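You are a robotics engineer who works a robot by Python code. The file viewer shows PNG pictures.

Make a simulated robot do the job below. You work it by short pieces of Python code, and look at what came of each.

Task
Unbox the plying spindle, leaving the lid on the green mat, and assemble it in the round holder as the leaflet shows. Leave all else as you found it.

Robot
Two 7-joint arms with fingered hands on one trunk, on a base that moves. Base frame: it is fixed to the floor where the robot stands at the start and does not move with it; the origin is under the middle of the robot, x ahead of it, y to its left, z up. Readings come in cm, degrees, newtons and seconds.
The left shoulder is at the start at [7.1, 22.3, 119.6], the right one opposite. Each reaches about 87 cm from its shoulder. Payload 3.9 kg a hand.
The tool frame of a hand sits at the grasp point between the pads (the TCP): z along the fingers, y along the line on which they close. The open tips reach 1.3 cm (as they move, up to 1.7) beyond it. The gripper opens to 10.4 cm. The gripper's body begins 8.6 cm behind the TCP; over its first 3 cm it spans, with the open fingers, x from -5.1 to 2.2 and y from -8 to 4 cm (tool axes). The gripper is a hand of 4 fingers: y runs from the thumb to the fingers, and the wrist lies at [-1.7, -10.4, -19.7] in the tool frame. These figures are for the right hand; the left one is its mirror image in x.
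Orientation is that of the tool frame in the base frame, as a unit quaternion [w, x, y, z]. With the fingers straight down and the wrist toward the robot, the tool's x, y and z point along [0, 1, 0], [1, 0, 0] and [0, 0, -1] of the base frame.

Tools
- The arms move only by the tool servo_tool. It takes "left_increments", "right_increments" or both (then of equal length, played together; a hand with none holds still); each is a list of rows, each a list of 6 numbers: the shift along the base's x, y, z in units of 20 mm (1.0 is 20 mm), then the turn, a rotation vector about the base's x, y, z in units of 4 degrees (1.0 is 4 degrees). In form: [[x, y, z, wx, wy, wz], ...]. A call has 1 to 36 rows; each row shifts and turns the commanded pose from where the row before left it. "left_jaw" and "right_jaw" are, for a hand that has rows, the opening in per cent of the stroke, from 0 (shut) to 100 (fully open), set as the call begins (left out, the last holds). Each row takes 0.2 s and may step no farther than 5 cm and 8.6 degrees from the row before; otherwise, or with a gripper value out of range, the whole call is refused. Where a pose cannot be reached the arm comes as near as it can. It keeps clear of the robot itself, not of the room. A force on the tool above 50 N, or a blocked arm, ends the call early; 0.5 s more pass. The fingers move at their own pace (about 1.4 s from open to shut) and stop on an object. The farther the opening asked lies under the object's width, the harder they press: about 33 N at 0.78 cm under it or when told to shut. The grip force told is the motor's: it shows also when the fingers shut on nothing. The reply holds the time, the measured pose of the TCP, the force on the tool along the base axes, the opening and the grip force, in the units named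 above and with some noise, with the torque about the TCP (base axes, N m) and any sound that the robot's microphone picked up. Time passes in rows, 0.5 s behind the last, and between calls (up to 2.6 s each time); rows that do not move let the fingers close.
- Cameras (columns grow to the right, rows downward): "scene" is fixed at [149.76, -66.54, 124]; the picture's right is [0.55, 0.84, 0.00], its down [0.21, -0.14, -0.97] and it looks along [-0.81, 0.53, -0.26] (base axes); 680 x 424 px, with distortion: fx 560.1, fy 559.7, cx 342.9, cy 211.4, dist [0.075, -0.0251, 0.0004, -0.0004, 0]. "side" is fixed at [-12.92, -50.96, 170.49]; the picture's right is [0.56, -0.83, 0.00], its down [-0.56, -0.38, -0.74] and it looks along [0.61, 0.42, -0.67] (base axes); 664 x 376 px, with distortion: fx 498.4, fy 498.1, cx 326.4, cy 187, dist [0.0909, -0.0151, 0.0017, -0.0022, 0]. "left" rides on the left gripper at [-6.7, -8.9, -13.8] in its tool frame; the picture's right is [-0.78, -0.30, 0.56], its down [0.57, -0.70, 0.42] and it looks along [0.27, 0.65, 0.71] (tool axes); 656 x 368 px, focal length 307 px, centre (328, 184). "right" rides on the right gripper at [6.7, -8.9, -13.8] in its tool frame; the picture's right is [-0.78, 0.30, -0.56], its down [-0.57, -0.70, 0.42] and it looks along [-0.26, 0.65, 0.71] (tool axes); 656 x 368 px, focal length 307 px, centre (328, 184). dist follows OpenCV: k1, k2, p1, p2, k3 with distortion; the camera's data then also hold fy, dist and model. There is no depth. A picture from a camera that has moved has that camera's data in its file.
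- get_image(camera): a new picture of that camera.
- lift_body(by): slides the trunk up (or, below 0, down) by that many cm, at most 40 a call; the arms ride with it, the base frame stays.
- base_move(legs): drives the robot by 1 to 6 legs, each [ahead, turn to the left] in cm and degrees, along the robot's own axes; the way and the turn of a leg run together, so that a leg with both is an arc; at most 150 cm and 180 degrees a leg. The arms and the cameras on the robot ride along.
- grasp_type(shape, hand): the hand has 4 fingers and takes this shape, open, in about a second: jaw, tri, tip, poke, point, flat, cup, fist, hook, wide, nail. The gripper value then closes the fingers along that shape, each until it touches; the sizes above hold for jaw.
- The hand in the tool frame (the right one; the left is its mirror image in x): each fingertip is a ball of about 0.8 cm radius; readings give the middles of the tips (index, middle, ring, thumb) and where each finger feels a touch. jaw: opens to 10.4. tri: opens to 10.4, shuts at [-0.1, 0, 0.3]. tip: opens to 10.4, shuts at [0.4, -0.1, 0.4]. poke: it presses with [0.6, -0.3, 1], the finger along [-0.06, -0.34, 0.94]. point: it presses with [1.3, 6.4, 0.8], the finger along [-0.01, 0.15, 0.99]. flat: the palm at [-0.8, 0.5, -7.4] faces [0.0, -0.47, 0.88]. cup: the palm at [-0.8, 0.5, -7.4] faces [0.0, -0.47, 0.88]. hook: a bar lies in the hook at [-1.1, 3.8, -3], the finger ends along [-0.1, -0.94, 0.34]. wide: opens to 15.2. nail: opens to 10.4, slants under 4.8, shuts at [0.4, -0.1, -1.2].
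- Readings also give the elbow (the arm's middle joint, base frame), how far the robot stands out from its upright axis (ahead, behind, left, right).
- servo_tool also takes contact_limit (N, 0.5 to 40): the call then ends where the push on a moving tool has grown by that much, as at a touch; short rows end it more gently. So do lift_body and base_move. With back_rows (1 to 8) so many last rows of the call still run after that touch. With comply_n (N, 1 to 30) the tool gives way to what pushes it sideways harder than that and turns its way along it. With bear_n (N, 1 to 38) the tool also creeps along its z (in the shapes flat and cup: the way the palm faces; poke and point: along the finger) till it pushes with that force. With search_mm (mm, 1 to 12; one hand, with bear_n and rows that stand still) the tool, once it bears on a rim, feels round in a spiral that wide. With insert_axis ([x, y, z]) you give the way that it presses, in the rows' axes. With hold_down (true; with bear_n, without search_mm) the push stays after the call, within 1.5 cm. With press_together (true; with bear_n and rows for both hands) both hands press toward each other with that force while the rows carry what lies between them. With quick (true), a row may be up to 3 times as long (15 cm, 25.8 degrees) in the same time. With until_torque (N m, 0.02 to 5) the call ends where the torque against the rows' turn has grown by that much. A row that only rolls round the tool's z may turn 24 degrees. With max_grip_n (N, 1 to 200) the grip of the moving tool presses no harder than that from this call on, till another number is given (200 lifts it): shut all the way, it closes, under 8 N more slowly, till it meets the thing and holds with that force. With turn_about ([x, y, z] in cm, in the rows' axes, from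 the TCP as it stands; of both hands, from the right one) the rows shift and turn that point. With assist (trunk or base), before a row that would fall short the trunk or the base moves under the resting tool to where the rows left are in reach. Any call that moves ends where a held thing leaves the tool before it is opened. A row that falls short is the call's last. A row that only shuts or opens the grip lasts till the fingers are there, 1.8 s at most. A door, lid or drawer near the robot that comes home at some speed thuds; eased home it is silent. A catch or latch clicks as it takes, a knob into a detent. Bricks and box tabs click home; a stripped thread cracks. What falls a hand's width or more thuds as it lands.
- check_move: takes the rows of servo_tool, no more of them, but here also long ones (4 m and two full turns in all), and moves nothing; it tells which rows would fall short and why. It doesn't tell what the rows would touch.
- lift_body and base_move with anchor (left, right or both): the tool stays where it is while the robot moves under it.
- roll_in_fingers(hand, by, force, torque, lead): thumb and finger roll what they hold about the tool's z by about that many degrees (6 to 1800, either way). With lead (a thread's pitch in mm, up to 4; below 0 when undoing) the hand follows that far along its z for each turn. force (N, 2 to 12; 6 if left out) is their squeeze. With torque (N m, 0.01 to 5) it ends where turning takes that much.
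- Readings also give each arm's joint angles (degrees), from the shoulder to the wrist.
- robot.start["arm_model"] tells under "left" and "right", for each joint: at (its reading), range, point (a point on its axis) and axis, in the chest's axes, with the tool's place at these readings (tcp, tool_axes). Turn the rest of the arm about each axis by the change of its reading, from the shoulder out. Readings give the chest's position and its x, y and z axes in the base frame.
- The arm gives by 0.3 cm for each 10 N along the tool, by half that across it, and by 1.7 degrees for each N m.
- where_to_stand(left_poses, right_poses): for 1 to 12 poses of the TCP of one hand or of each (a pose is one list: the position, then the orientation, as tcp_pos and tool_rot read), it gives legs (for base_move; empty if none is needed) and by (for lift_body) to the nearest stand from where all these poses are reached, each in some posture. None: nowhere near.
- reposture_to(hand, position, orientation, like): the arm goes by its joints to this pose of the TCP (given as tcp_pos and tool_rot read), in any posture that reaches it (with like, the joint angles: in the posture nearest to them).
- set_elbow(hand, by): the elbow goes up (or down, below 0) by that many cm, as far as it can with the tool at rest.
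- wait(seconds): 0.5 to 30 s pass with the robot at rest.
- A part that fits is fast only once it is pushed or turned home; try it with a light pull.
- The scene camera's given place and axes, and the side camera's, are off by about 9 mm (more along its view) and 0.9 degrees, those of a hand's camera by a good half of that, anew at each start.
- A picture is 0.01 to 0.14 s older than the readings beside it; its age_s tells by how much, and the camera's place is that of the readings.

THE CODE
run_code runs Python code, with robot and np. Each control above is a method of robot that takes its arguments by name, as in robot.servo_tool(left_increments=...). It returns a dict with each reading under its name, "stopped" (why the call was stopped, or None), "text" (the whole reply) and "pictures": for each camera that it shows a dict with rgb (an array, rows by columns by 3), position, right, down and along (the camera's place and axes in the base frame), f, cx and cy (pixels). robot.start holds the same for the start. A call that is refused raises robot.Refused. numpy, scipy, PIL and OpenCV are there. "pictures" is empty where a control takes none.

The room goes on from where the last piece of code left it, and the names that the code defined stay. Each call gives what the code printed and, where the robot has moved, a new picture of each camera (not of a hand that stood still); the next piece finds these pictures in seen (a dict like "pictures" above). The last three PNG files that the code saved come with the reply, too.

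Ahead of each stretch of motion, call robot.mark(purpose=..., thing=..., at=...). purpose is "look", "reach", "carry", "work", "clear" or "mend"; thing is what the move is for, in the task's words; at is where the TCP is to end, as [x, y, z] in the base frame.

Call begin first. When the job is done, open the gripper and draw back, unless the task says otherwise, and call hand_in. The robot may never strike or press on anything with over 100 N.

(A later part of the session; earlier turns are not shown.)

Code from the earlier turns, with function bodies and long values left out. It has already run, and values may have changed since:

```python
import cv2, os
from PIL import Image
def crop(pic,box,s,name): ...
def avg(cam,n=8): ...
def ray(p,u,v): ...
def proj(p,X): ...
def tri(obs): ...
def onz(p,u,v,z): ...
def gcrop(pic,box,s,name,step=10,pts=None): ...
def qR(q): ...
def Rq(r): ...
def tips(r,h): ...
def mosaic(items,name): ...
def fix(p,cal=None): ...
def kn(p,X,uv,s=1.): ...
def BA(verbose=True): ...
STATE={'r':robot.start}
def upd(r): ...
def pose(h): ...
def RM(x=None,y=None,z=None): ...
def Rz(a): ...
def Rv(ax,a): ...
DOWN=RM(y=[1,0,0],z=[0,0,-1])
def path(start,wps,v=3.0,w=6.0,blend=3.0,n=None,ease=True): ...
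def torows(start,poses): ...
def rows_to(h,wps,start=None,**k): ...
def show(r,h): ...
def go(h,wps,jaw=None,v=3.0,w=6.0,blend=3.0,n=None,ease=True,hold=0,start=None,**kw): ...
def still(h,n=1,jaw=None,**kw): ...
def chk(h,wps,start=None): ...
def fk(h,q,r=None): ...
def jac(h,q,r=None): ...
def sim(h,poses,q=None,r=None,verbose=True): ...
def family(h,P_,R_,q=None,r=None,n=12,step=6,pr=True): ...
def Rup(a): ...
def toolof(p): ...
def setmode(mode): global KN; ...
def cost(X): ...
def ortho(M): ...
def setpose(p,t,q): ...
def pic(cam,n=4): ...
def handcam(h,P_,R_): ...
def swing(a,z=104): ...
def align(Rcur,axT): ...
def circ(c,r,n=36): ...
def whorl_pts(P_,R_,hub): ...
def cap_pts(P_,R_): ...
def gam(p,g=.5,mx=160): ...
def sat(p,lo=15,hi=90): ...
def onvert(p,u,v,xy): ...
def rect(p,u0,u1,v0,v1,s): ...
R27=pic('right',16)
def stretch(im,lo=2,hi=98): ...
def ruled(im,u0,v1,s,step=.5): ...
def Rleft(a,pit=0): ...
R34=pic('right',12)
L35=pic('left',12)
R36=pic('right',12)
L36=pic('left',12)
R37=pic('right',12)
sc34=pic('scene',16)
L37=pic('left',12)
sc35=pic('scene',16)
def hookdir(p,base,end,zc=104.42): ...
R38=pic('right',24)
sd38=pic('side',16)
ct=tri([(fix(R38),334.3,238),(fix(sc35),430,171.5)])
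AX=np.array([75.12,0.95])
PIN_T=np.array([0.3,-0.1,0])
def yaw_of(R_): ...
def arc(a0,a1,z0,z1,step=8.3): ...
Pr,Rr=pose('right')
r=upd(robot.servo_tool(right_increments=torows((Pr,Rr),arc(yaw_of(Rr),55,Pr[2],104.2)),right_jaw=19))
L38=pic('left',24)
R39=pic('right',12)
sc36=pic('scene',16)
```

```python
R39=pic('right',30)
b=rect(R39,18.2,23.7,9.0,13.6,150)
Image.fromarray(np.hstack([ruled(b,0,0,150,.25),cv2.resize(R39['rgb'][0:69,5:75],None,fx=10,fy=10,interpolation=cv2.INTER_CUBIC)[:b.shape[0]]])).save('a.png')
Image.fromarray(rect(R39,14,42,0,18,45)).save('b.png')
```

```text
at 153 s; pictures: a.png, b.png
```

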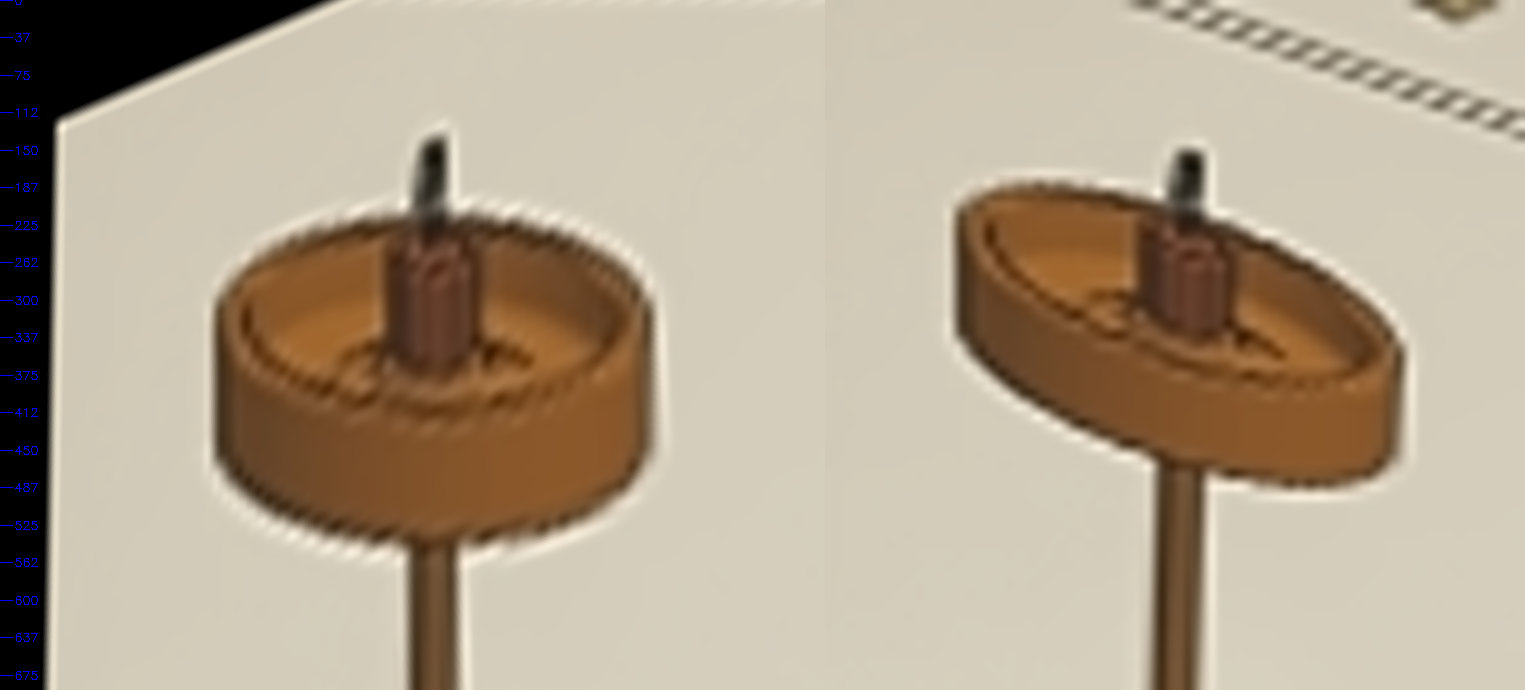

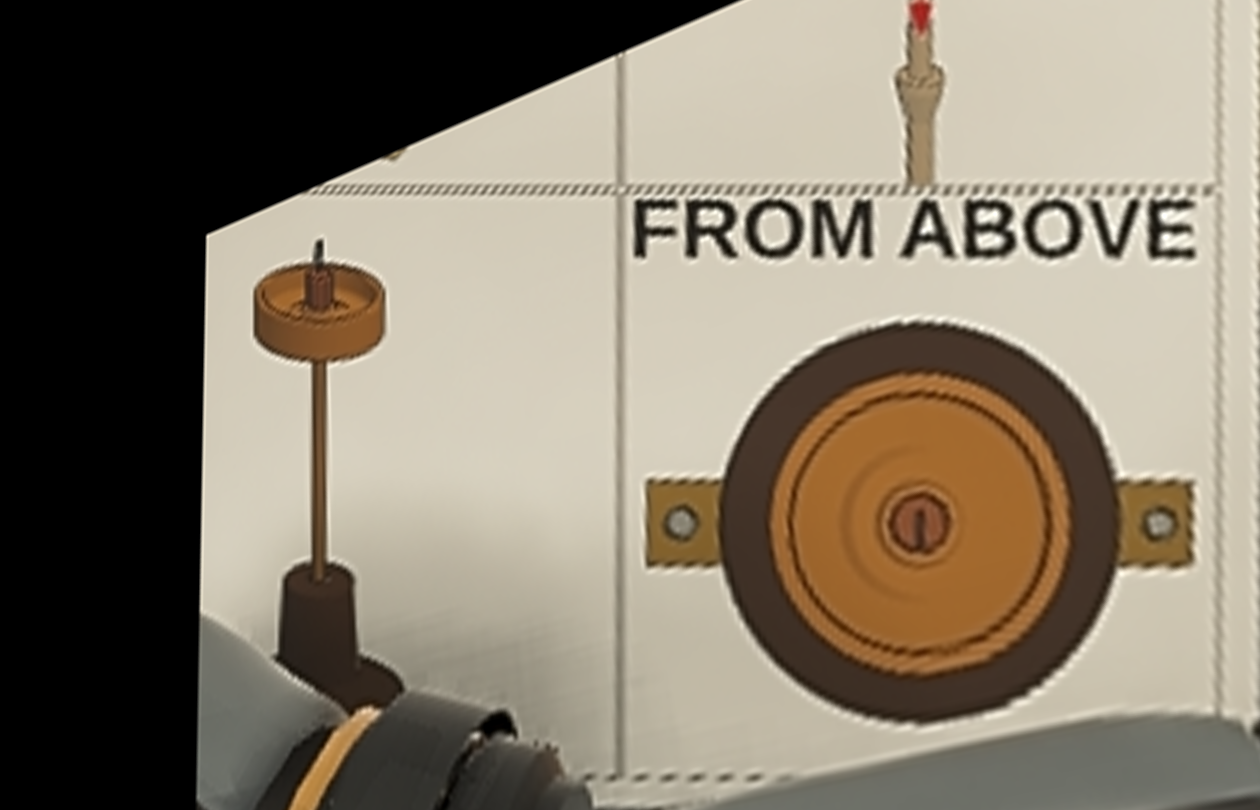

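```python
def stroke(z,push,grip=14,a0=55,a1=-35):
    Pr,Rr=pose('right')
    R0_=Rz(a0)*DOWN;p0=(np.r_[AX,z]-R0_.apply(PIN_T),R0_)
    ar=arc(a0,a1,z,z)
    ar=[(p-[0,0,push*min(1,(k+1)/3)],R_) for k,(p,R_) in enumerate(ar)]
    rows=torows((Pr,Rr),[p0,p0,p0]+ar)
    r=upd(robot.servo_tool(right_increments=rows,right_jaw=0,max_grip_n=grip));show(r,'right');print('  left',r['left_wrist_force'],r['left_ft_torque'],r.get('left_touch'))
    return r,ar[-1]
def windback(last,z,a0=55,a1=-35):
    Pr,Rr=pose('right')
    rest=(np.r_[AX,z]-last[1].apply(PIN_T),last[1])
    rows=torows(last,[rest,rest]+arc(a1,a0,z,z))
    r=upd(robot.servo_tool(right_increments=rows,right_jaw=19));show(r,'right');print('  left',r['left_wrist_force'],r.get('left_touch'))
    return r
r,last=stroke(104.22,0.55)
R40=pic('right',8)
if r['stopped'] is None: r=windback(last,104.22)
L39=pic('left',24);R41=pic('right',12);sc37=pic('scene',16)
mosaic([(gam(L38,.7,200),(370,110,480,230),5.5,10),(gam(L39,.7,200),(370,110,480,230),5.5,10)],'a.png')
mosaic([(gam(R39,.7,200),(250,190,370,310),3.6,10),(gam(R40,.7,200),(250,190,370,310),3.6,10),(gam(R41,.7,200),(250,190,370,310),3.6,10)],'b.png')
mosaic([(gam(sc36,.7,200),(408,150,452,200),12,10),(gam(sc37,.7,200),(408,150,452,200),12,10)],'c.png')
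```

```text
t 155.8 stopped: None {'tcp_pos': [74.91, 0.46, 103.94], 'tool_rot': [-0.005, 0.887, 0.462, 0.002], 'wrist_force': [-1.0, -2.8, 3.0], 'ft_torque': [0.01, -0.03, 0.0], 'grip_width': 0.99, 'finger_force': 14.5, 'joint angles': [81.6, 0.7, -40.9, 37.0, 18.7, -90.5, 75.8], 'elbow': [36.18, -12.7, 116.55]}
  extra {'left_touch': [[-0.69, 0.27, -0.38], None, None, [0.19, -0.17, -0.17]], 'right_touch': [[0.6, 0.33, 0.35], None, None, [0.06, -0.79, 0.17]], "right joints allow a turn about the tool's z of": [0.0, -100.0], 'stops so far': 1}
  left [3.8, -4.1, 0.0] [-0.01, 0.01, -0.02] [[-0.69, 0.27, -0.38], None, None, [0.19, -0.17, -0.17]]
t 158.8 stopped: None {'tcp_pos': [75.41, 0.68, 104.4], 'tool_rot': [-0.001, 0.3, 0.954, -0.002], 'wrist_force': [0.3, -0.7, -0.2], 'ft_torque': [0.0, 0.03, -0.01], 'grip_width': 1.99, 'finger_force': 0.1, 'joint angles': [79.7, 12.3, -29.6, 40.1, 62.7, -73.1, -24.4], 'elbow': [37.56, -18.64, 117.8]}
  extra {'left_touch': [[-0.62, 0.32, -0.33], None, None, [0.12, -0.07, -0.28]], "right joints allow a turn about the tool's z of": [90.0, 0.0], 'stops so far': 1}
  left [1.5, -5.5, -0.4] [[-0.62, 0.32, -0.33], None, None, [0.12, -0.07, -0.28]]
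at 159 s; pictures: scene, side, a.png, b.png, c.png
```

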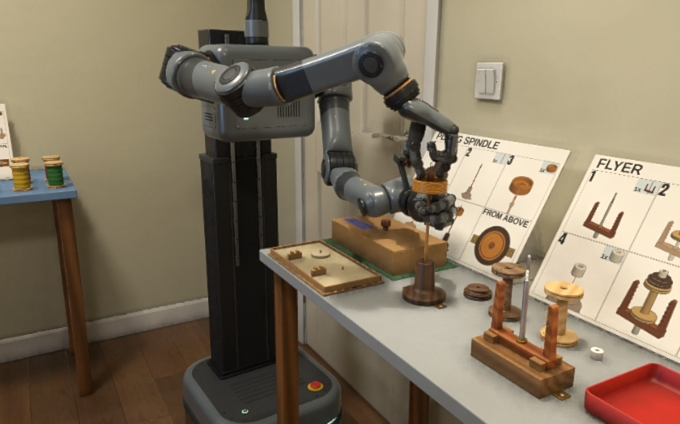

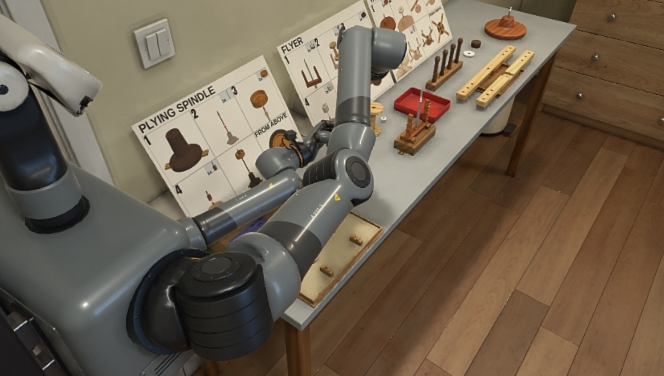

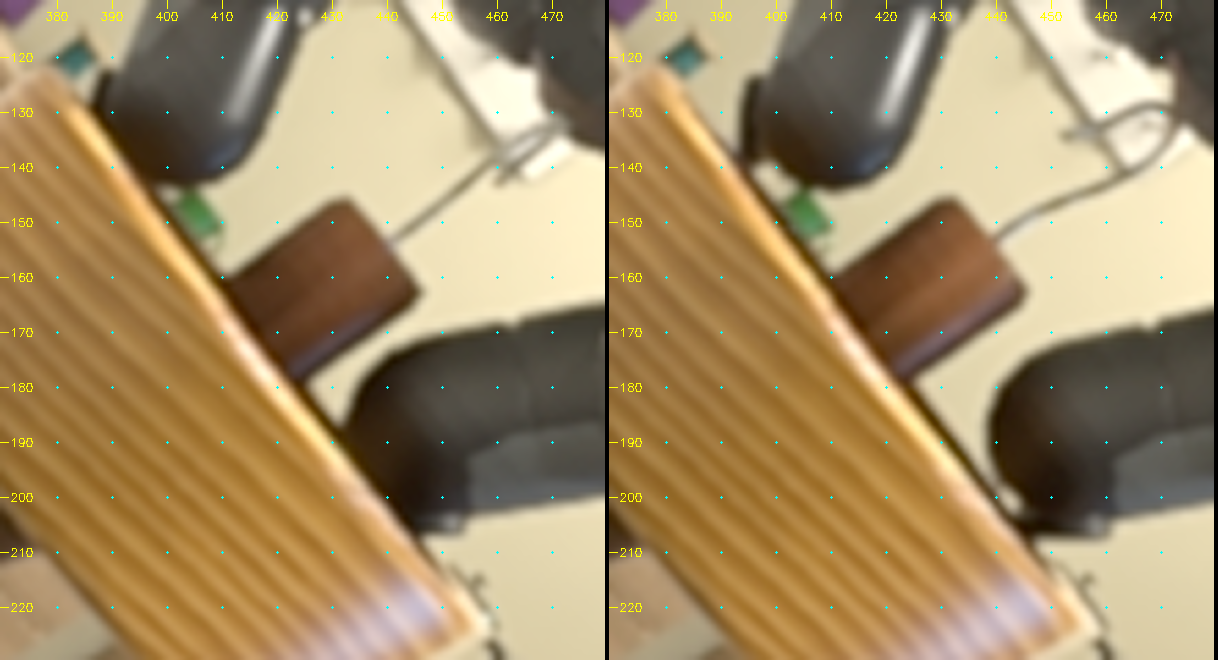

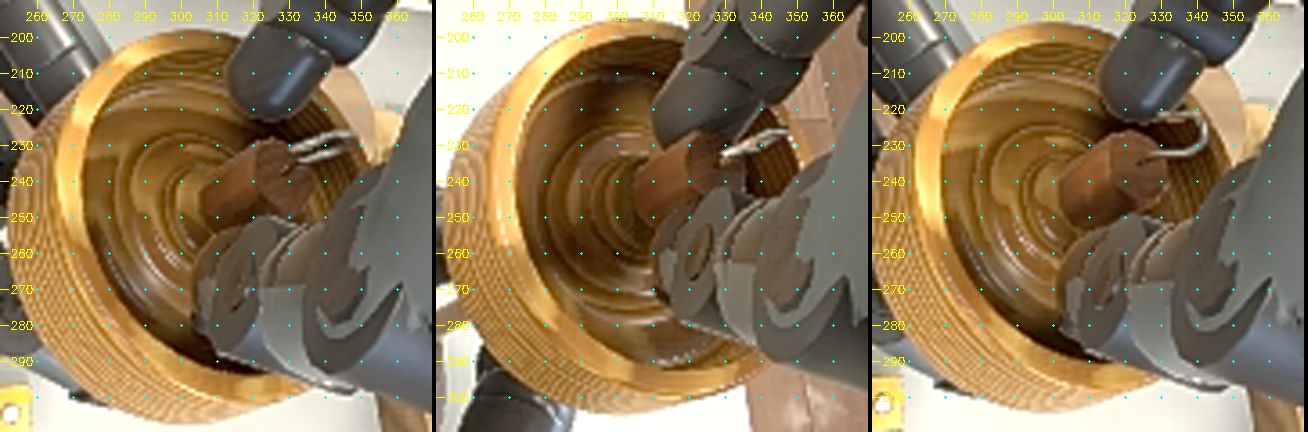

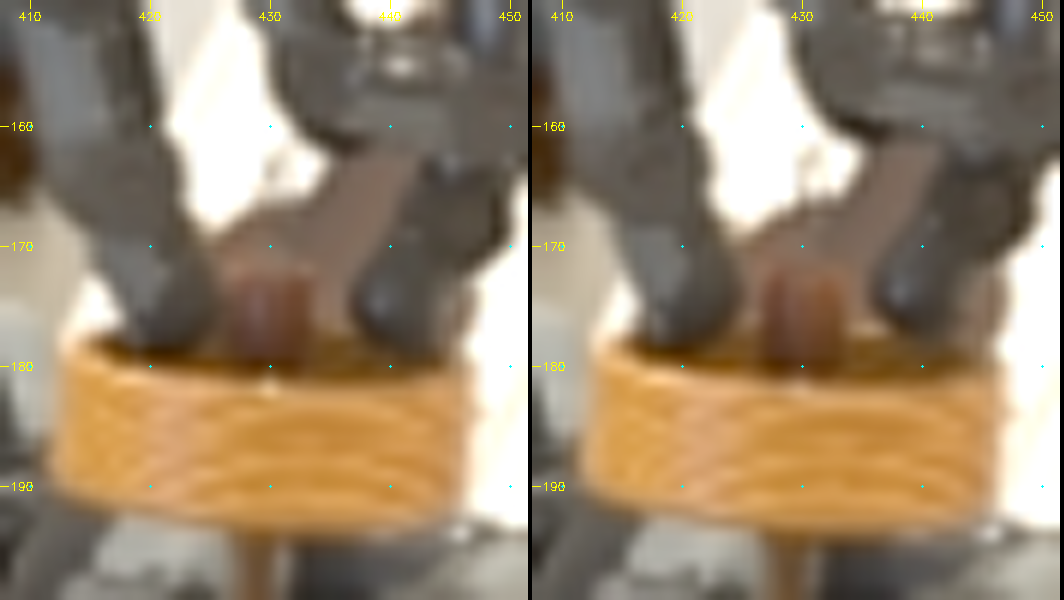

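```python
from scipy.ndimage import map_coordinates as mc
def edge(p,c,n,t,offs,L_=5,ch=2):
    im=p['rgb'][...,ch].astype(float);n=np.array(n)/np.linalg.norm(n);t=np.array(t)/np.linalg.norm(t);out=[]
    s=np.arange(-L_,L_+.01,.05)
    for o in offs:
        q=np.array(c)+o*t+s[:,None]*n;v=mc(im,[q[:,1],q[:,0]],order=3)
        g=np.abs(np.gradient(v));k=np.argmax(g);m=(np.abs(s-s[k])<1.6);out.append((g[m]*s[m]).sum()/g[m].sum())
    return np.array(out)
nA=(0.8,-0.6);tA=(0.6,0.8)
def meas(p):
    a=edge(p,(439,154),nA,tA,[-7,-6,-5,5,6,7],L_=7)
    rim1=edge(p,(383,127),nA,tA,[-2,-1,0,1,2],L_=4);rim2=edge(p,(453,213),nA,tA,[-2,-1,0,1,2],L_=4)
    bot=edge(p,(399,227),nA,tA,[-4,-2,0,2,4],L_=5,ch=0)
    col=edge(p,(372,195),tA,nA,[0],L_=5)
    return dict(cap=a.mean().round(2),sd=a.round(2),rim=(rim1.mean().round(2),rim2.mean().round(2)),bot=bot.mean().round(2))
for nm,p in(('L35',L35),('L38',L38),('L39',L39)):print(nm,meas(p))
d=(L39['rgb'].astype(float)-L38['rgb'])*3+128
gcrop(np.clip(d,0,255).astype(np.uint8),(330,105,480,255),6,'a.png')
```

```text
L35 {'cap': np.float64(2.72), 'sd': array([3.16, 3.12, 2.97, 2.41, 2.35, 2.29]), 'rim': (np.float64(-0.29), np.float64(-0.63)), 'bot': np.float64(1.63)}
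L38 {'cap': np.float64(0.92), 'sd': array([0.67, 0.77, 0.84, 0.99, 1.1 , 1.15]), 'rim': (np.float64(0.97), np.float64(-0.57)), 'bot': np.float64(-1.54)}
L39 {'cap': np.float64(0.61), 'sd': array([0.45, 0.49, 0.45, 0.79, 0.76, 0.72]), 'rim': (np.float64(-2.84), np.float64(-1.46)), 'bot': np.float64(-1.5)}
at 159 s; pictures: a.png
```

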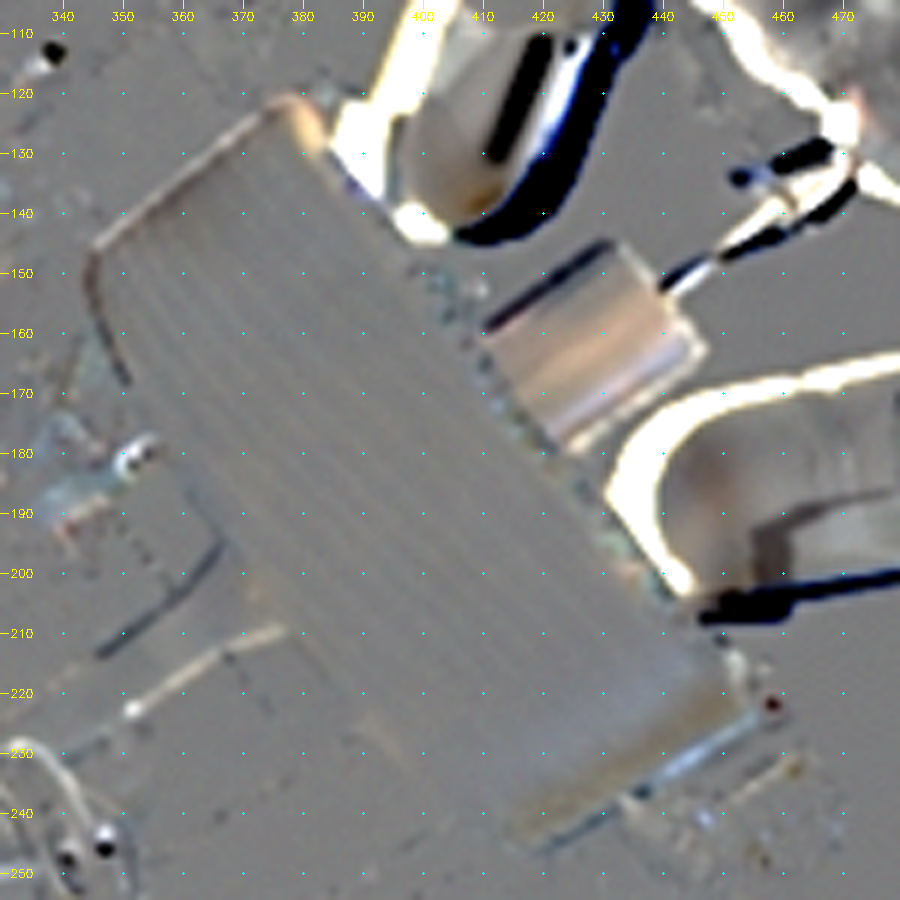

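```python
p0=pic('left',24)
print(meas(p0))
print(STATE['r']['text'])
mosaic([(p0,(370,110,480,230),6,10)],'a.png')
```

```text
{'cap': np.float64(0.62), 'sd': array([0.44, 0.48, 0.46, 0.79, 0.78, 0.74]), 'rim': (np.float64(-3.19), np.float64(-1.54)), 'bot': np.float64(-1.52)}
time_s: 158.8
left_tcp_pos: [75.33, -0.01, 97.06]
left_tool_rot: [0.628, 0.327, 0.625, -0.329]
left_wrist_force: [1.5, -5.5, -0.4]
left_ft_torque: [-0.02, 0.03, 0.01]
left_grip_width: 0.0
left_finger_force: 11.7
left_shape: tri
left_fingertips: [[-0.74, 0.45, 0.32], [1.13, 0.3, 0.28], [3.0, -0.36, -6.4], [0.19, -0.57, 0.3]]
left_touch: [[-0.62, 0.32, -0.33], -, -, [0.12, -0.07, -0.28]]
left_joint angles: [25.0, -9.6, -8.8, 68.1, -18.3, -2.8, 104.8]
left_elbow: [21.5, 15.86, 95.0]
right_tcp_pos: [75.41, 0.68, 104.4]
right_tool_rot: [-0.001, 0.3, 0.954, -0.002]
right_wrist_force: [0.3, -0.7, -0.2]
right_ft_torque: [0.0, 0.03, -0.01]
right_grip_width: 1.99
right_finger_force: 0.1
right_shape: tip
right_fingertips: [[0.75, 1.69, 0.36], [-1.19, -0.43, -4.56], [-3.01, -0.65, -5.37], [0.04, -1.94, 0.33]]
right_joint angles: [79.7, 12.3, -29.6, 40.1, 62.7, -73.1, -24.4]
right_elbow: [37.56, -18.64, 117.8]
right joints allow a turn about the tool's z of: [90.0, 0.0]
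trunk travel left (down, up): [-64.9, 29.1]
robot x, y, heading: [0.1, 0.19, -0.2]
stands out: [81.3, 23.5, 29.2, 28.9]
chest position: [0.1, -0.17, 119.83]
chest axes: [[1.0, -0.0002, -0.0005], [0.0002, 1.0, 0.0009], [0.0005, -0.0009, 1.0]]
stops so far: 1
at 159 s; pictures: a.png
```

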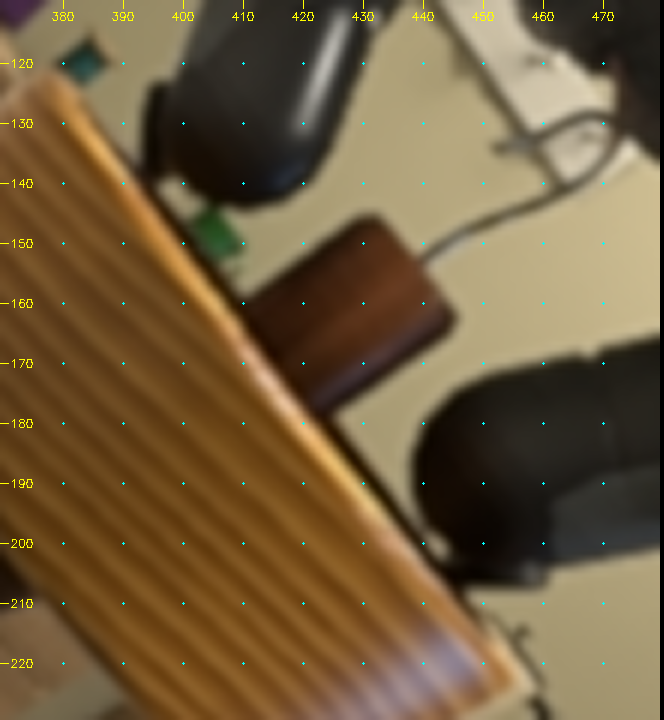

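```python
robot.mark(purpose='work',thing='hook',at=[75.3,0.8,104.2])
LOG=[]
for k in range(2):
    r,last=stroke(104.22,0.55,14)
    windback(last,104.22)
    p=pic('left',24);m=meas(p);print(m);LOG.append(m)
mosaic([(p0,(370,110,480,230),5,10),(p,(370,110,480,230),5,10)],'a.png')
```

```text
t 162.0 stopped: None {'tcp_pos': [75.03, 0.75, 103.93], 'tool_rot': [0.0, 0.887, 0.461, 0.001], 'wrist_force': [-0.4, -0.7, 4.8], 'ft_torque': [0.02, -0.02, 0.02], 'grip_width': 0.41, 'finger_force': 14.0, 'joint angles': [82.3, 0.1, -41.6, 35.5, 18.9, -89.9, 76.0], 'elbow': [36.08, -12.32, 116.59]}
  extra {'left_touch': [[-0.73, 0.44, -0.46], None, None, [0.11, 0.04, -0.12]], 'right_touch': [[0.55, 0.42, 0.39], None, None, [0.0, -0.7, 0.27]], "right joints allow a turn about the tool's z of": [0.0, -100.0], 'stops so far': 1}
  left [3.8, -5.6, -0.5] [-0.01, 0.01, -0.02] [[-0.73, 0.44, -0.46], None, None, [0.11, 0.04, -0.12]]
t 165.0 stopped: None {'tcp_pos': [75.41, 0.97, 104.15], 'tool_rot': [-0.002, 0.301, 0.954, 0.0], 'wrist_force': [-0.3, 0.3, -0.3], 'ft_torque': [-0.02, -0.03, -0.02], 'grip_width': 1.78, 'finger_force': 0.0, 'joint angles': [80.0, 12.2, -30.1, 39.7, 63.1, -72.7, -24.3], 'elbow': [37.73, -18.53, 117.59]}
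  extra {'left_touch': [[-0.6, 0.25, -0.27], None, None, [0.11, -0.04, -0.22]], "right joints allow a turn about the tool's z of": [90.0, 0.0], 'stops so far': 1}
  left [1.8, -4.9, -0.4] [[-0.6, 0.25, -0.27], None, None, [0.11, -0.04, -0.22]]
{'cap': np.float64(0.19), 'sd': array([-0.01,  0.1 ,  0.16,  0.32,  0.32,  0.25]), 'rim': (np.float64(1.41), np.float64(-0.35)), 'bot': np.float64(-0.82)}
t 168.2 stopped: None {'tcp_pos': [75.06, 0.56, 103.89], 'tool_rot': [0.0, 0.887, 0.461, -0.001], 'wrist_force': [-2.3, -4.0, 4.2], 'ft_torque': [-0.01, -0.04, 0.01], 'grip_width': 0.42, 'finger_force': 13.8, 'joint angles': [82.2, 0.2, -41.4, 35.4, 18.9, -90.0, 75.6], 'elbow': [36.21, -12.34, 116.85]}
  extra {'left_touch': [[-0.65, 0.5, -0.44], None, None, [0.15, 0.04, -0.17]], 'right_touch': [[0.68, 0.4, 0.4], None, None, [0.09, -0.76, 0.31]], "right joints allow a turn about the tool's z of": [0.0, -100.0], 'stops so far': 1}
  left [5.5, -3.4, 0.0] [0.0, 0.04, 0.0] [[-0.65, 0.5, -0.44], None, None, [0.15, 0.04, -0.17]]
t 171.3 stopped: None {'tcp_pos': [75.42, 0.85, 104.23], 'tool_rot': [0.002, 0.3, 0.954, 0.0], 'wrist_force': [0.7, 0.8, -0.3], 'ft_torque': [-0.02, -0.01, 0.0], 'grip_width': 1.84, 'finger_force': 0.0, 'joint angles': [79.4, 12.7, -30.0, 41.2, 62.7, -72.9, -23.9], 'elbow': [37.71, -18.84, 117.29]}
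  extra {'left_touch': [[-0.62, 0.28, -0.32], None, None, [0.15, -0.13, -0.24]], "right joints allow a turn about the tool's z of": [90.0, 0.0], 'stops so far': 1}
  left [1.9, -5.4, 0.2] [[-0.62, 0.28, -0.32], None, None, [0.15, -0.13, -0.24]]
{'cap': np.float64(-0.31), 'sd': array([-0.54, -0.48, -0.4 , -0.09, -0.15, -0.19]), 'rim': (np.float64(-1.59), np.float64(0.04)), 'bot': np.float64(-0.9)}
at 171 s; pictures: scene, side, a.png
```

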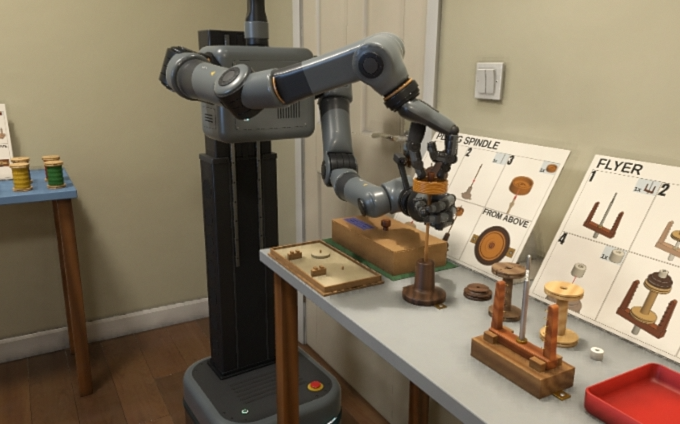

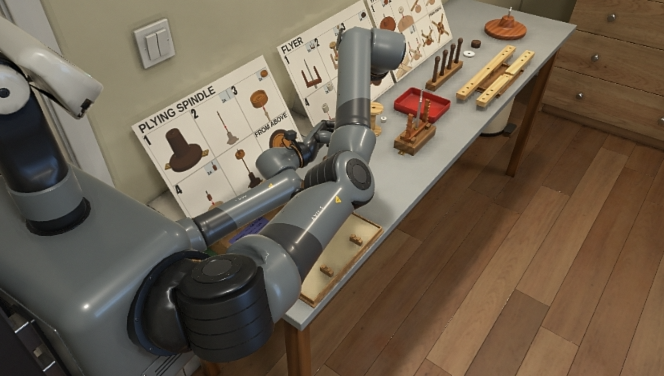

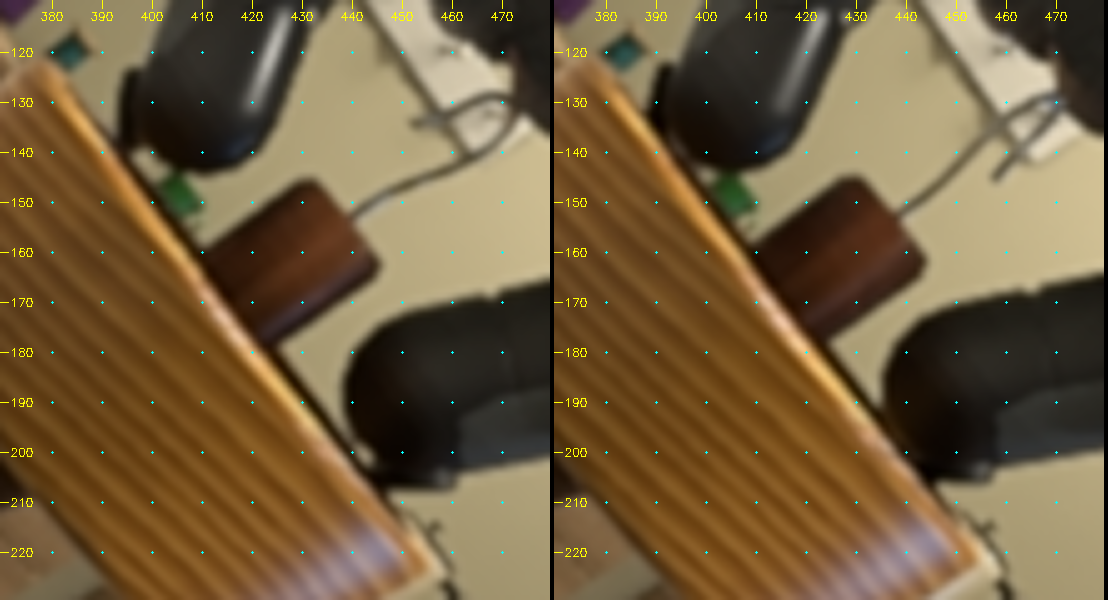

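```python
def meas2(p,off):
    c=np.array([439,154])+off*np.array(nA)/np.linalg.norm(nA)
    a=edge(p,c,nA,tA,[-7,-6,-5,5,6,7],L_=3.5)+off
    bot=edge(p,(399,227),nA,tA,[-4,-2,0,2,4],L_=5,ch=0)
    return round(float(a.mean()),2),round(float(a.std()),2),round(float(bot.mean()),2)
off=-0.3
robot.mark(purpose='work',thing='hook',at=[75.3,0.8,104.1])
for k in range(5):
    r,last=stroke(104.15,0.25,14)
    tz=r['right_ft_torque'][2]
    r2=windback(last,104.15)
    p=pic('left',24);m=meas2(p,off);print('MEAS',m,'tz',tz);LOG.append(m);off=m[0]
    if r['stopped'] or r2['stopped'] or abs(tz)>0.06: break
mosaic([(p0,(370,110,480,230),5,10),(p,(370,110,480,230),5,10)],'a.png')
```

```text
t 174.5 stopped: None {'tcp_pos': [75.01, 0.53, 103.97], 'tool_rot': [0.0, 0.888, 0.459, 0.0], 'wrist_force': [1.0, 2.3, 2.2], 'ft_torque': [0.02, -0.05, -0.01], 'grip_width': 0.71, 'finger_force': 14.1, 'joint angles': [81.9, 0.3, -41.4, 36.2, 18.6, -90.3, 76.1], 'elbow': [36.01, -12.05, 116.79]}
  extra {'left_touch': [None, None, None, [0.13, 0.04, -0.26]], 'right_touch': [[0.43, 0.33, 0.4], None, None, [0.08, -0.86, 0.17]], "right joints allow a turn about the tool's z of": [0.0, -100.0], 'stops so far': 1}
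  left [1.7, -5.4, -0.5] [0.0, 0.0, 0.0] [None, None, None, [0.13, 0.04, -0.26]]
t 177.5 stopped: None {'tcp_pos': [75.53, 0.89, 104.16], 'tool_rot': [0.002, 0.301, 0.954, 0.0], 'wrist_force': [-1.1, -0.1, 0.3], 'ft_torque': [0.02, 0.03, 0.03], 'grip_width': 1.98, 'finger_force': 0.1, 'joint angles': [79.4, 12.6, -30.3, 41.1, 62.7, -72.8, -23.6], 'elbow': [37.77, -18.69, 117.25]}
  extra {'left_touch': [None, None, None, [0.15, 0.07, -0.35]], "right joints allow a turn about the tool's z of": [90.0, 0.0], 'stops so far': 1}
  left [2.0, -5.0, -0.2] [None, None, None, [0.15, 0.07, -0.35]]
MEAS (-0.47, 0.08, -0.49) tz -0.01
t 180.7 stopped: None {'tcp_pos': [75.05, 0.59, 103.99], 'tool_rot': [-0.004, 0.888, 0.461, 0.003], 'wrist_force': [-0.8, 0.4, 2.0], 'ft_torque': [0.02, -0.04, -0.04], 'grip_width': 0.96, 'finger_force': 13.8, 'joint angles': [81.1, 0.9, -41.4, 37.8, 18.6, -90.6, 76.4], 'elbow': [36.41, -12.76, 116.65]}
  extra {'left_touch': [None, None, None, [0.15, -0.01, -0.15]], 'right_touch': [[0.54, 0.51, 0.27], None, None, [0.09, -0.67, 0.22]], "right joints allow a turn about the tool's z of": [10.0, -100.0], 'stops so far': 1}
  left [2.6, -6.4, -0.7] [-0.01, 0.04, 0.01] [None, None, None, [0.15, -0.01, -0.15]]
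t 183.7 stopped: None {'tcp_pos': [75.48, 0.79, 104.28], 'tool_rot': [-0.001, 0.301, 0.954, 0.0], 'wrist_force': [0.2, 0.1, 0.5], 'ft_torque': [0.03, -0.04, 0.03], 'grip_width': 2.14, 'finger_force': 0.0, 'joint angles': [79.2, 12.6, -30.2, 41.0, 63.0, -72.8, -23.8], 'elbow': [37.53, -19.03, 117.61]}
  extra {'left_touch': [None, None, None, [0.06, 0.02, -0.24]], "right joints allow a turn about the tool's z of": [90.0, 0.0], 'stops so far': 1}
  left [1.7, -4.4, 0.2] [None, None, None, [0.06, 0.02, -0.24]]
MEAS (-0.97, 0.13, -0.59) tz -0.04
t 186.9 stopped: None {'tcp_pos': [74.87, 0.68, 103.87], 'tool_rot': [0.001, 0.889, 0.459, 0.001], 'wrist_force': [0.4, 3.2, 1.2], 'ft_torque': [0.03, -0.01, -0.02], 'grip_width': 0.99, 'finger_force': 14.4, 'joint angles': [81.4, 0.4, -41.7, 37.0, 18.6, -90.6, 76.5], 'elbow': [36.2, -12.38, 116.46]}
  extra {'left_touch': [[-0.57, 0.4, -0.33], None, None, [0.06, -0.08, -0.3]], 'right_touch': [[0.46, 0.53, 0.34], None, None, [0.16, -0.57, 0.21]], "right joints allow a turn about the tool's z of": [10.0, -100.0], 'stops so far': 1}
  left [0.7, -5.3, -0.2] [-0.03, 0.0, 0.0] [[-0.57, 0.4, -0.33], None, None, [0.06, -0.08, -0.3]]
t 189.9 stopped: None {'tcp_pos': [75.21, 0.94, 104.0], 'tool_rot': [-0.001, 0.302, 0.953, 0.001], 'wrist_force': [0.7, 0.6, 0.1], 'ft_torque': [0.0, 0.01, 0.01], 'grip_width': 2.13, 'finger_force': 0.0, 'joint angles': [78.8, 12.9, -30.6, 41.9, 63.2, -72.7, -23.3], 'elbow': [37.76, -19.16, 117.3]}
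  extra {'left_touch': [[-0.6, 0.35, -0.3], None, None, [-0.03, -0.14, -0.21]], "right joints allow a turn about the tool's z of": [90.0, 0.0], 'stops so far': 1}
  left [1.4, -4.5, 0.1] [[-0.6, 0.35, -0.3], None, None, [-0.03, -0.14, -0.21]]
MEAS (-1.64, 0.05, -1.32) tz -0.02
t 193.2 stopped: None {'tcp_pos': [75.12, 0.57, 103.97], 'tool_rot': [-0.003, 0.888, 0.461, 0.001], 'wrist_force': [-1.2, -1.1, 2.2], 'ft_torque': [-0.02, -0.02, -0.01], 'grip_width': 0.71, 'finger_force': 6.7, 'joint angles': [82.0, 0.3, -41.9, 35.8, 19.3, -89.9, 76.1], 'elbow': [36.5, -12.22, 116.67]}
  extra {'left_touch': [[-0.62, 0.27, -0.32], None, None, [0.14, -0.14, -0.27]], 'right_touch': [[0.55, 0.32, 0.41], None, None, [0.15, -0.81, 0.18]], "right joints allow a turn about the tool's z of": [0.0, -90.0], 'stops so far': 1}
  left [3.0, -4.4, 0.3] [-0.03, 0.06, -0.02] [[-0.62, 0.27, -0.32], None, None, [0.14, -0.14, -0.27]]
t 196.4 stopped: None {'tcp_pos': [75.39, 0.82, 104.28], 'tool_rot': [0.0, 0.299, 0.954, -0.001], 'wrist_force': [0.1, -0.3, -0.6], 'ft_torque': [0.0, -0.02, -0.01], 'grip_width': 2.22, 'finger_force': 0.0, 'joint angles': [79.6, 12.5, -30.5, 40.2, 63.4, -72.5, -24.4], 'elbow': [37.9, -18.74, 117.92]}
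  extra {'left_touch': [None, None, None, [0.04, -0.01, -0.2]], "right joints allow a turn about the tool's z of": [90.0, 0.0], 'stops so far': 1}
  left [1.7, -4.5, 0.3] [None, None, None, [0.04, -0.01, -0.2]]
MEAS (-1.79, 0.09, -1.12) tz -0.01
t 199.6 stopped: None {'tcp_pos': [75.15, 0.38, 103.86], 'tool_rot': [0.0, 0.889, 0.459, -0.001], 'wrist_force': [-2.3, -0.9, 0.3], 'ft_torque': [0.0, -0.01, 0.0], 'grip_width': 0.72, 'finger_force': 14.1, 'joint angles': [82.2, 0.1, -42.4, 34.9, 19.5, -89.5, 76.3], 'elbow': [36.26, -12.32, 117.11]}
  extra {'left_touch': [None, None, None, [0.1, -0.07, -0.18]], 'right_touch': [[0.51, 0.29, 0.44], None, None, [0.0, -0.79, 0.28]], "right joints allow a turn about the tool's z of": [0.0, -100.0], 'stops so far': 1}
  left [3.2, -3.9, 0.0] [-0.02, -0.01, -0.01] [None, None, None, [0.1, -0.07, -0.18]]
t 202.7 stopped: None {'tcp_pos': [75.59, 0.87, 104.0], 'tool_rot': [-0.001, 0.3, 0.954, -0.001], 'wrist_force': [-0.1, -0.3, 0.0], 'ft_torque': [-0.04, 0.02, 0.0], 'grip_width': 2.1, 'finger_force': 0.1, 'joint angles': [80.0, 12.7, -31.1, 39.9, 64.1, -72.3, -24.3], 'elbow': [37.74, -18.93, 117.63]}
  extra {'left_touch': [None, None, None, [0.15, -0.01, -0.21]], "right joints allow a turn about the tool's z of": [90.0, 0.0], 'stops so far': 1}
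  left [2.5, -4.8, 0.7] [None, None, None, [0.15, -0.01, -0.21]]
MEAS (-1.9, 0.12, -0.54) tz 0.0
at 203 s; pictures: scene, side, a.png
```

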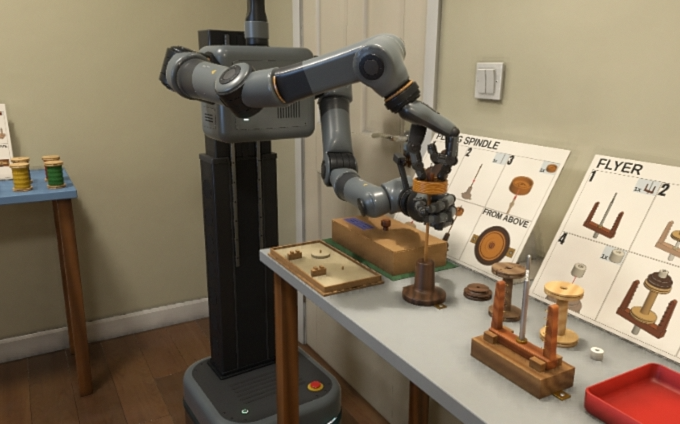

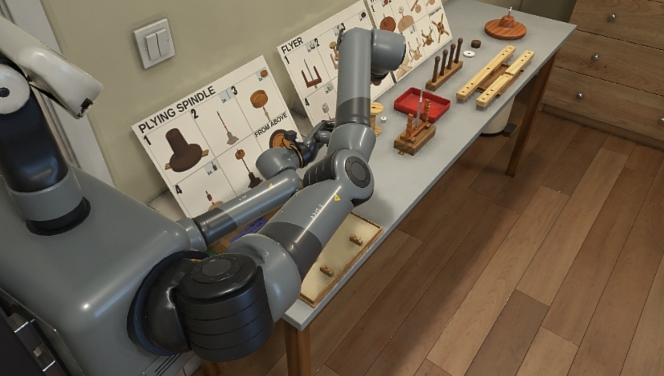

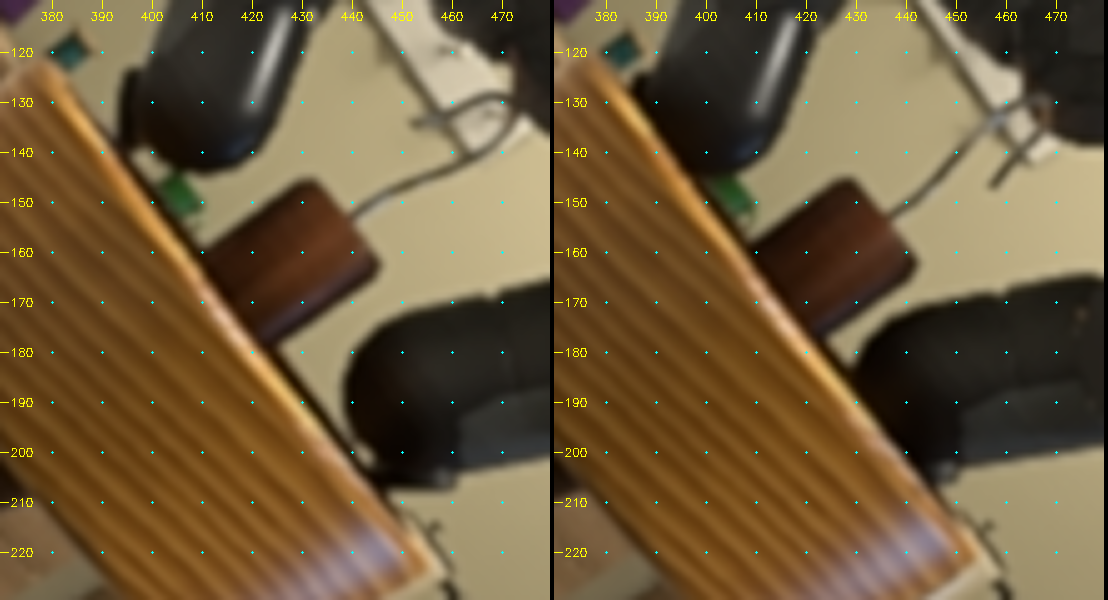

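```python
def stroke2(z,push,grip=14,a0=55,a1=-35,**kw):
    Pr,Rr=pose('right')
    R0_=Rz(a0)*DOWN;p0_=(np.r_[AX,z]-R0_.apply(PIN_T),R0_)
    ar=arc(a0,a1,z,z)
    ar=[(p-[0,0,push*min(1,(k+1)/3)],R_) for k,(p,R_) in enumerate(ar)]
    rows=torows((Pr,Rr),[p0_,p0_,p0_]+ar)
    r=upd(robot.servo_tool(right_increments=rows,right_jaw=0,max_grip_n=grip,**kw))
    print('S t',r['time_s'],r['stopped'],r['right_tcp_pos'],'F',r['right_wrist_force'],'T',r['right_ft_torque'],'w',r['right_grip_width'],r['right_finger_force'],'| L',r['left_wrist_force'],r['left_ft_torque'],[x is not None for x in (r.get('left_touch') or [])], r.get('sound'))
    return r,ar[-1]
def windback2(last,z,a0=55,a1=-35,jaw=18):
    rest=(np.r_[AX,z]-last[1].apply(PIN_T),last[1])
    rows=torows(last,[rest,rest]+arc(a1,a0,z,z))
    r=upd(robot.servo_tool(right_increments=rows,right_jaw=jaw))
    print('W t',r['time_s'],r['stopped'],r['right_tcp_pos'],'F',r['right_wrist_force'],'w',r['right_grip_width'])
    return r
PICS=[]
robot.mark(purpose='work',thing='hook',at=[75.3,0.8,104.1])
for k in range(7):
    r,last=stroke2(104.15,0.25,14)
    tz=r['right_ft_torque'][2]
    if 'sound' in r['text'].lower(): print(r['text'])
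    r2=windback2(last,104.15)
    p=pic('left',24);m=meas2(p,off);print('MEAS',m,'tz',tz);LOG.append(m);off=m[0];PICS.append(p)
    if r['stopped'] or r2['stopped'] or abs(tz)>0.06: break
mosaic([(q,(400,115,480,205),3,20) for q in PICS[:4]],'a.png')
mosaic([(q,(400,115,480,205),3,20) for q in PICS[4:]],'b.png')
```

```text
S t 206.7 None [74.91, 0.64, 103.95] F [-1.8, 0.5, 1.6] T [-0.01, 0.01, -0.02] w 1.11 10.9 | L [5.3, -5.4, 0.3] [0.0, 0.04, 0.0] [False, False, False, True] None
W t 209.8 None [75.32, 0.96, 104.23] F [-0.9, 0.6, -0.2] w 1.78
MEAS (-2.52, 0.06, -0.27) tz -0.02
S t 213.1 None [75.05, 0.39, 103.9] F [-2.9, -3.3, 2.0] T [0.0, 0.0, 0.01] w 0.7 13.7 | L [5.0, -3.3, -0.2] [-0.03, 0.04, -0.03] [True, False, False, True] None
W t 216.4 None [75.59, 0.79, 104.23] F [-0.5, -1.2, 0.0] w 1.94
MEAS (-2.71, 0.12, -0.56) tz 0.01
S t 219.7 None [74.84, 0.54, 104.04] F [-1.0, -1.4, 2.3] T [0.0, 0.0, 0.02] w 0.93 14.0 | L [3.1, -4.5, 1.1] [-0.05, -0.01, -0.04] [True, False, False, True] None
W t 222.7 None [75.26, 0.83, 104.06] F [-0.9, 0.7, -0.3] w 2.04
MEAS (-3.05, 0.12, -1.47) tz 0.02
S t 225.8 None [75.08, 0.35, 103.92] F [-1.4, -2.1, 1.9] T [-0.01, -0.02, -0.02] w 0.99 13.4 | L [4.6, -4.7, 1.5] [-0.02, 0.0, -0.02] [True, False, False, True] None
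W t 228.8 None [75.4, 0.91, 104.25] F [0.0, -0.1, -0.2] w 1.73
MEAS (-3.31, 0.22, -1.38) tz -0.02
S t 232.0 None [75.23, -0.04, 103.75] F [5.5, -7.8, 2.0] T [0.07, 0.0, 0.0] w 0.4 14.2 | L [0.1, -4.1, 1.1] [0.0, 0.03, 0.04] [False, False, False, True] None
W t 235.0 None [75.61, 0.86, 104.05] F [-1.1, -0.1, -0.7] w 1.55
MEAS (-3.43, 0.07, -1.21) tz 0.0
S t 238.2 None [74.9, 0.51, 104.02] F [-1.9, -1.3, 0.8] T [-0.02, -0.06, 0.03] w 0.57 14.1 | L [4.1, -6.2, -0.1] [-0.01, -0.02, -0.02] [False, False, False, True] None
W t 241.1 None [75.23, 0.76, 104.22] F [-0.7, 0.1, 1.0] w 1.9
MEAS (-4.04, 0.08, -0.79) tz 0.03
S t 244.4 None [75.04, 0.43, 103.98] F [-2.9, -3.4, 1.5] T [-0.01, -0.01, -0.05] w 0.57 14.0 | L [5.9, -5.0, 0.4] [-0.05, -0.02, -0.05] [False, False, False, True] None
W t 247.3 None [75.52, 0.9, 104.04] F [0.1, 0.4, 0.1] w 1.88
MEAS (-4.56, 0.29, -0.53) tz -0.05
at 247 s; pictures: scene, side, a.png, b.png
```

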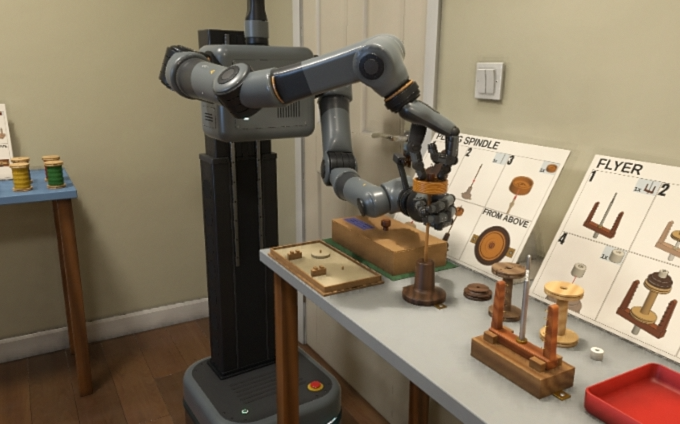

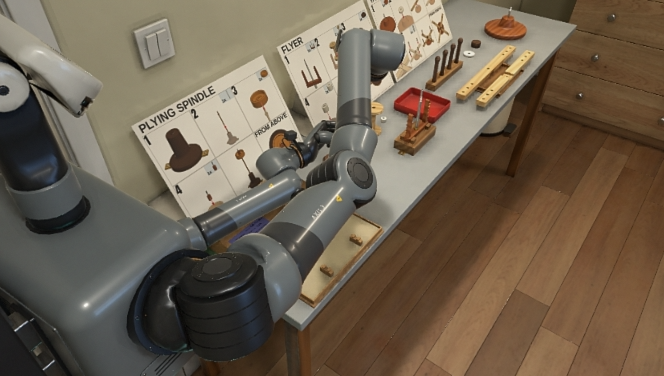

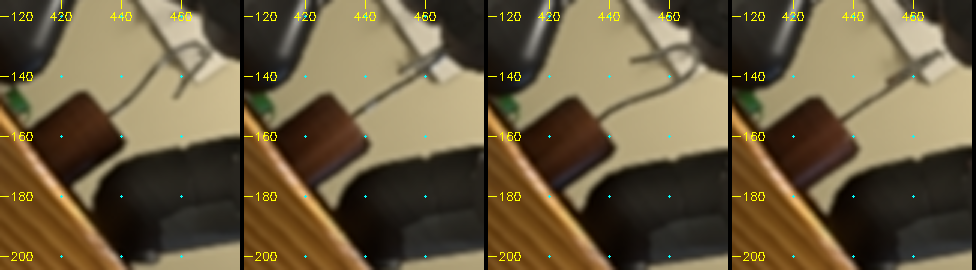

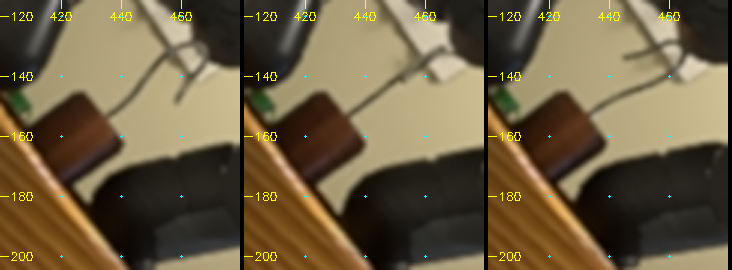

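```python
pr=pic('right',16)
ps=pic('scene',16)
mosaic([(gam(pr,0.7,255),(250,190,370,310),6,20),(ps,(408,150,452,200),12,10)],'a.png')
print(STATE['r']['text'])
```

```text
time_s: 247.3
left_tcp_pos: [75.33, -0.17, 97.15]
left_tool_rot: [0.628, 0.328, 0.625, -0.329]
left_wrist_force: [2.0, -5.3, 0.3]
left_ft_torque: [0.0, 0.0, 0.0]
left_grip_width: 0.0
left_finger_force: 12.0
left_shape: tri
left_fingertips: [[-0.71, 0.7, 0.28], [1.08, 0.19, 0.35], [3.0, -0.36, -6.4], [0.09, -0.3, 0.16]]
left_touch: [-, -, -, [-0.05, 0.01, -0.19]]
left_joint angles: [25.0, -9.7, -8.8, 68.3, -18.4, -2.9, 104.8]
left_elbow: [21.37, 15.87, 95.02]
right_tcp_pos: [75.52, 0.9, 104.04]
right_tool_rot: [0.002, 0.302, 0.953, 0.0]
right_wrist_force: [0.1, 0.4, 0.1]
right_ft_torque: [-0.04, -0.01, -0.01]
right_grip_width: 1.88
right_finger_force: 0.0
right_shape: tip
right_fingertips: [[0.8, 1.58, 0.4], [-1.11, -0.26, -4.61], [-2.97, -0.82, -5.43], [0.01, -1.76, 0.32]]
right_joint angles: [79.4, 13.4, -32.6, 41.5, 64.9, -71.7, -23.4]
right_elbow: [37.46, -19.2, 117.67]
right joints allow a turn about the tool's z of: [90.0, 0.0]
trunk travel left (down, up): [-64.9, 29.1]
robot x, y, heading: [0.1, 0.18, -0.2]
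stands out: [81.3, 23.5, 29.2, 28.8]
chest position: [0.03, -0.11, 119.56]
chest axes: [[1.0, -0.0003, -0.0007], [0.0003, 1.0, 0.0009], [0.0007, -0.0009, 1.0]]
stops so far: 1
at 247 s; pictures: a.png
```

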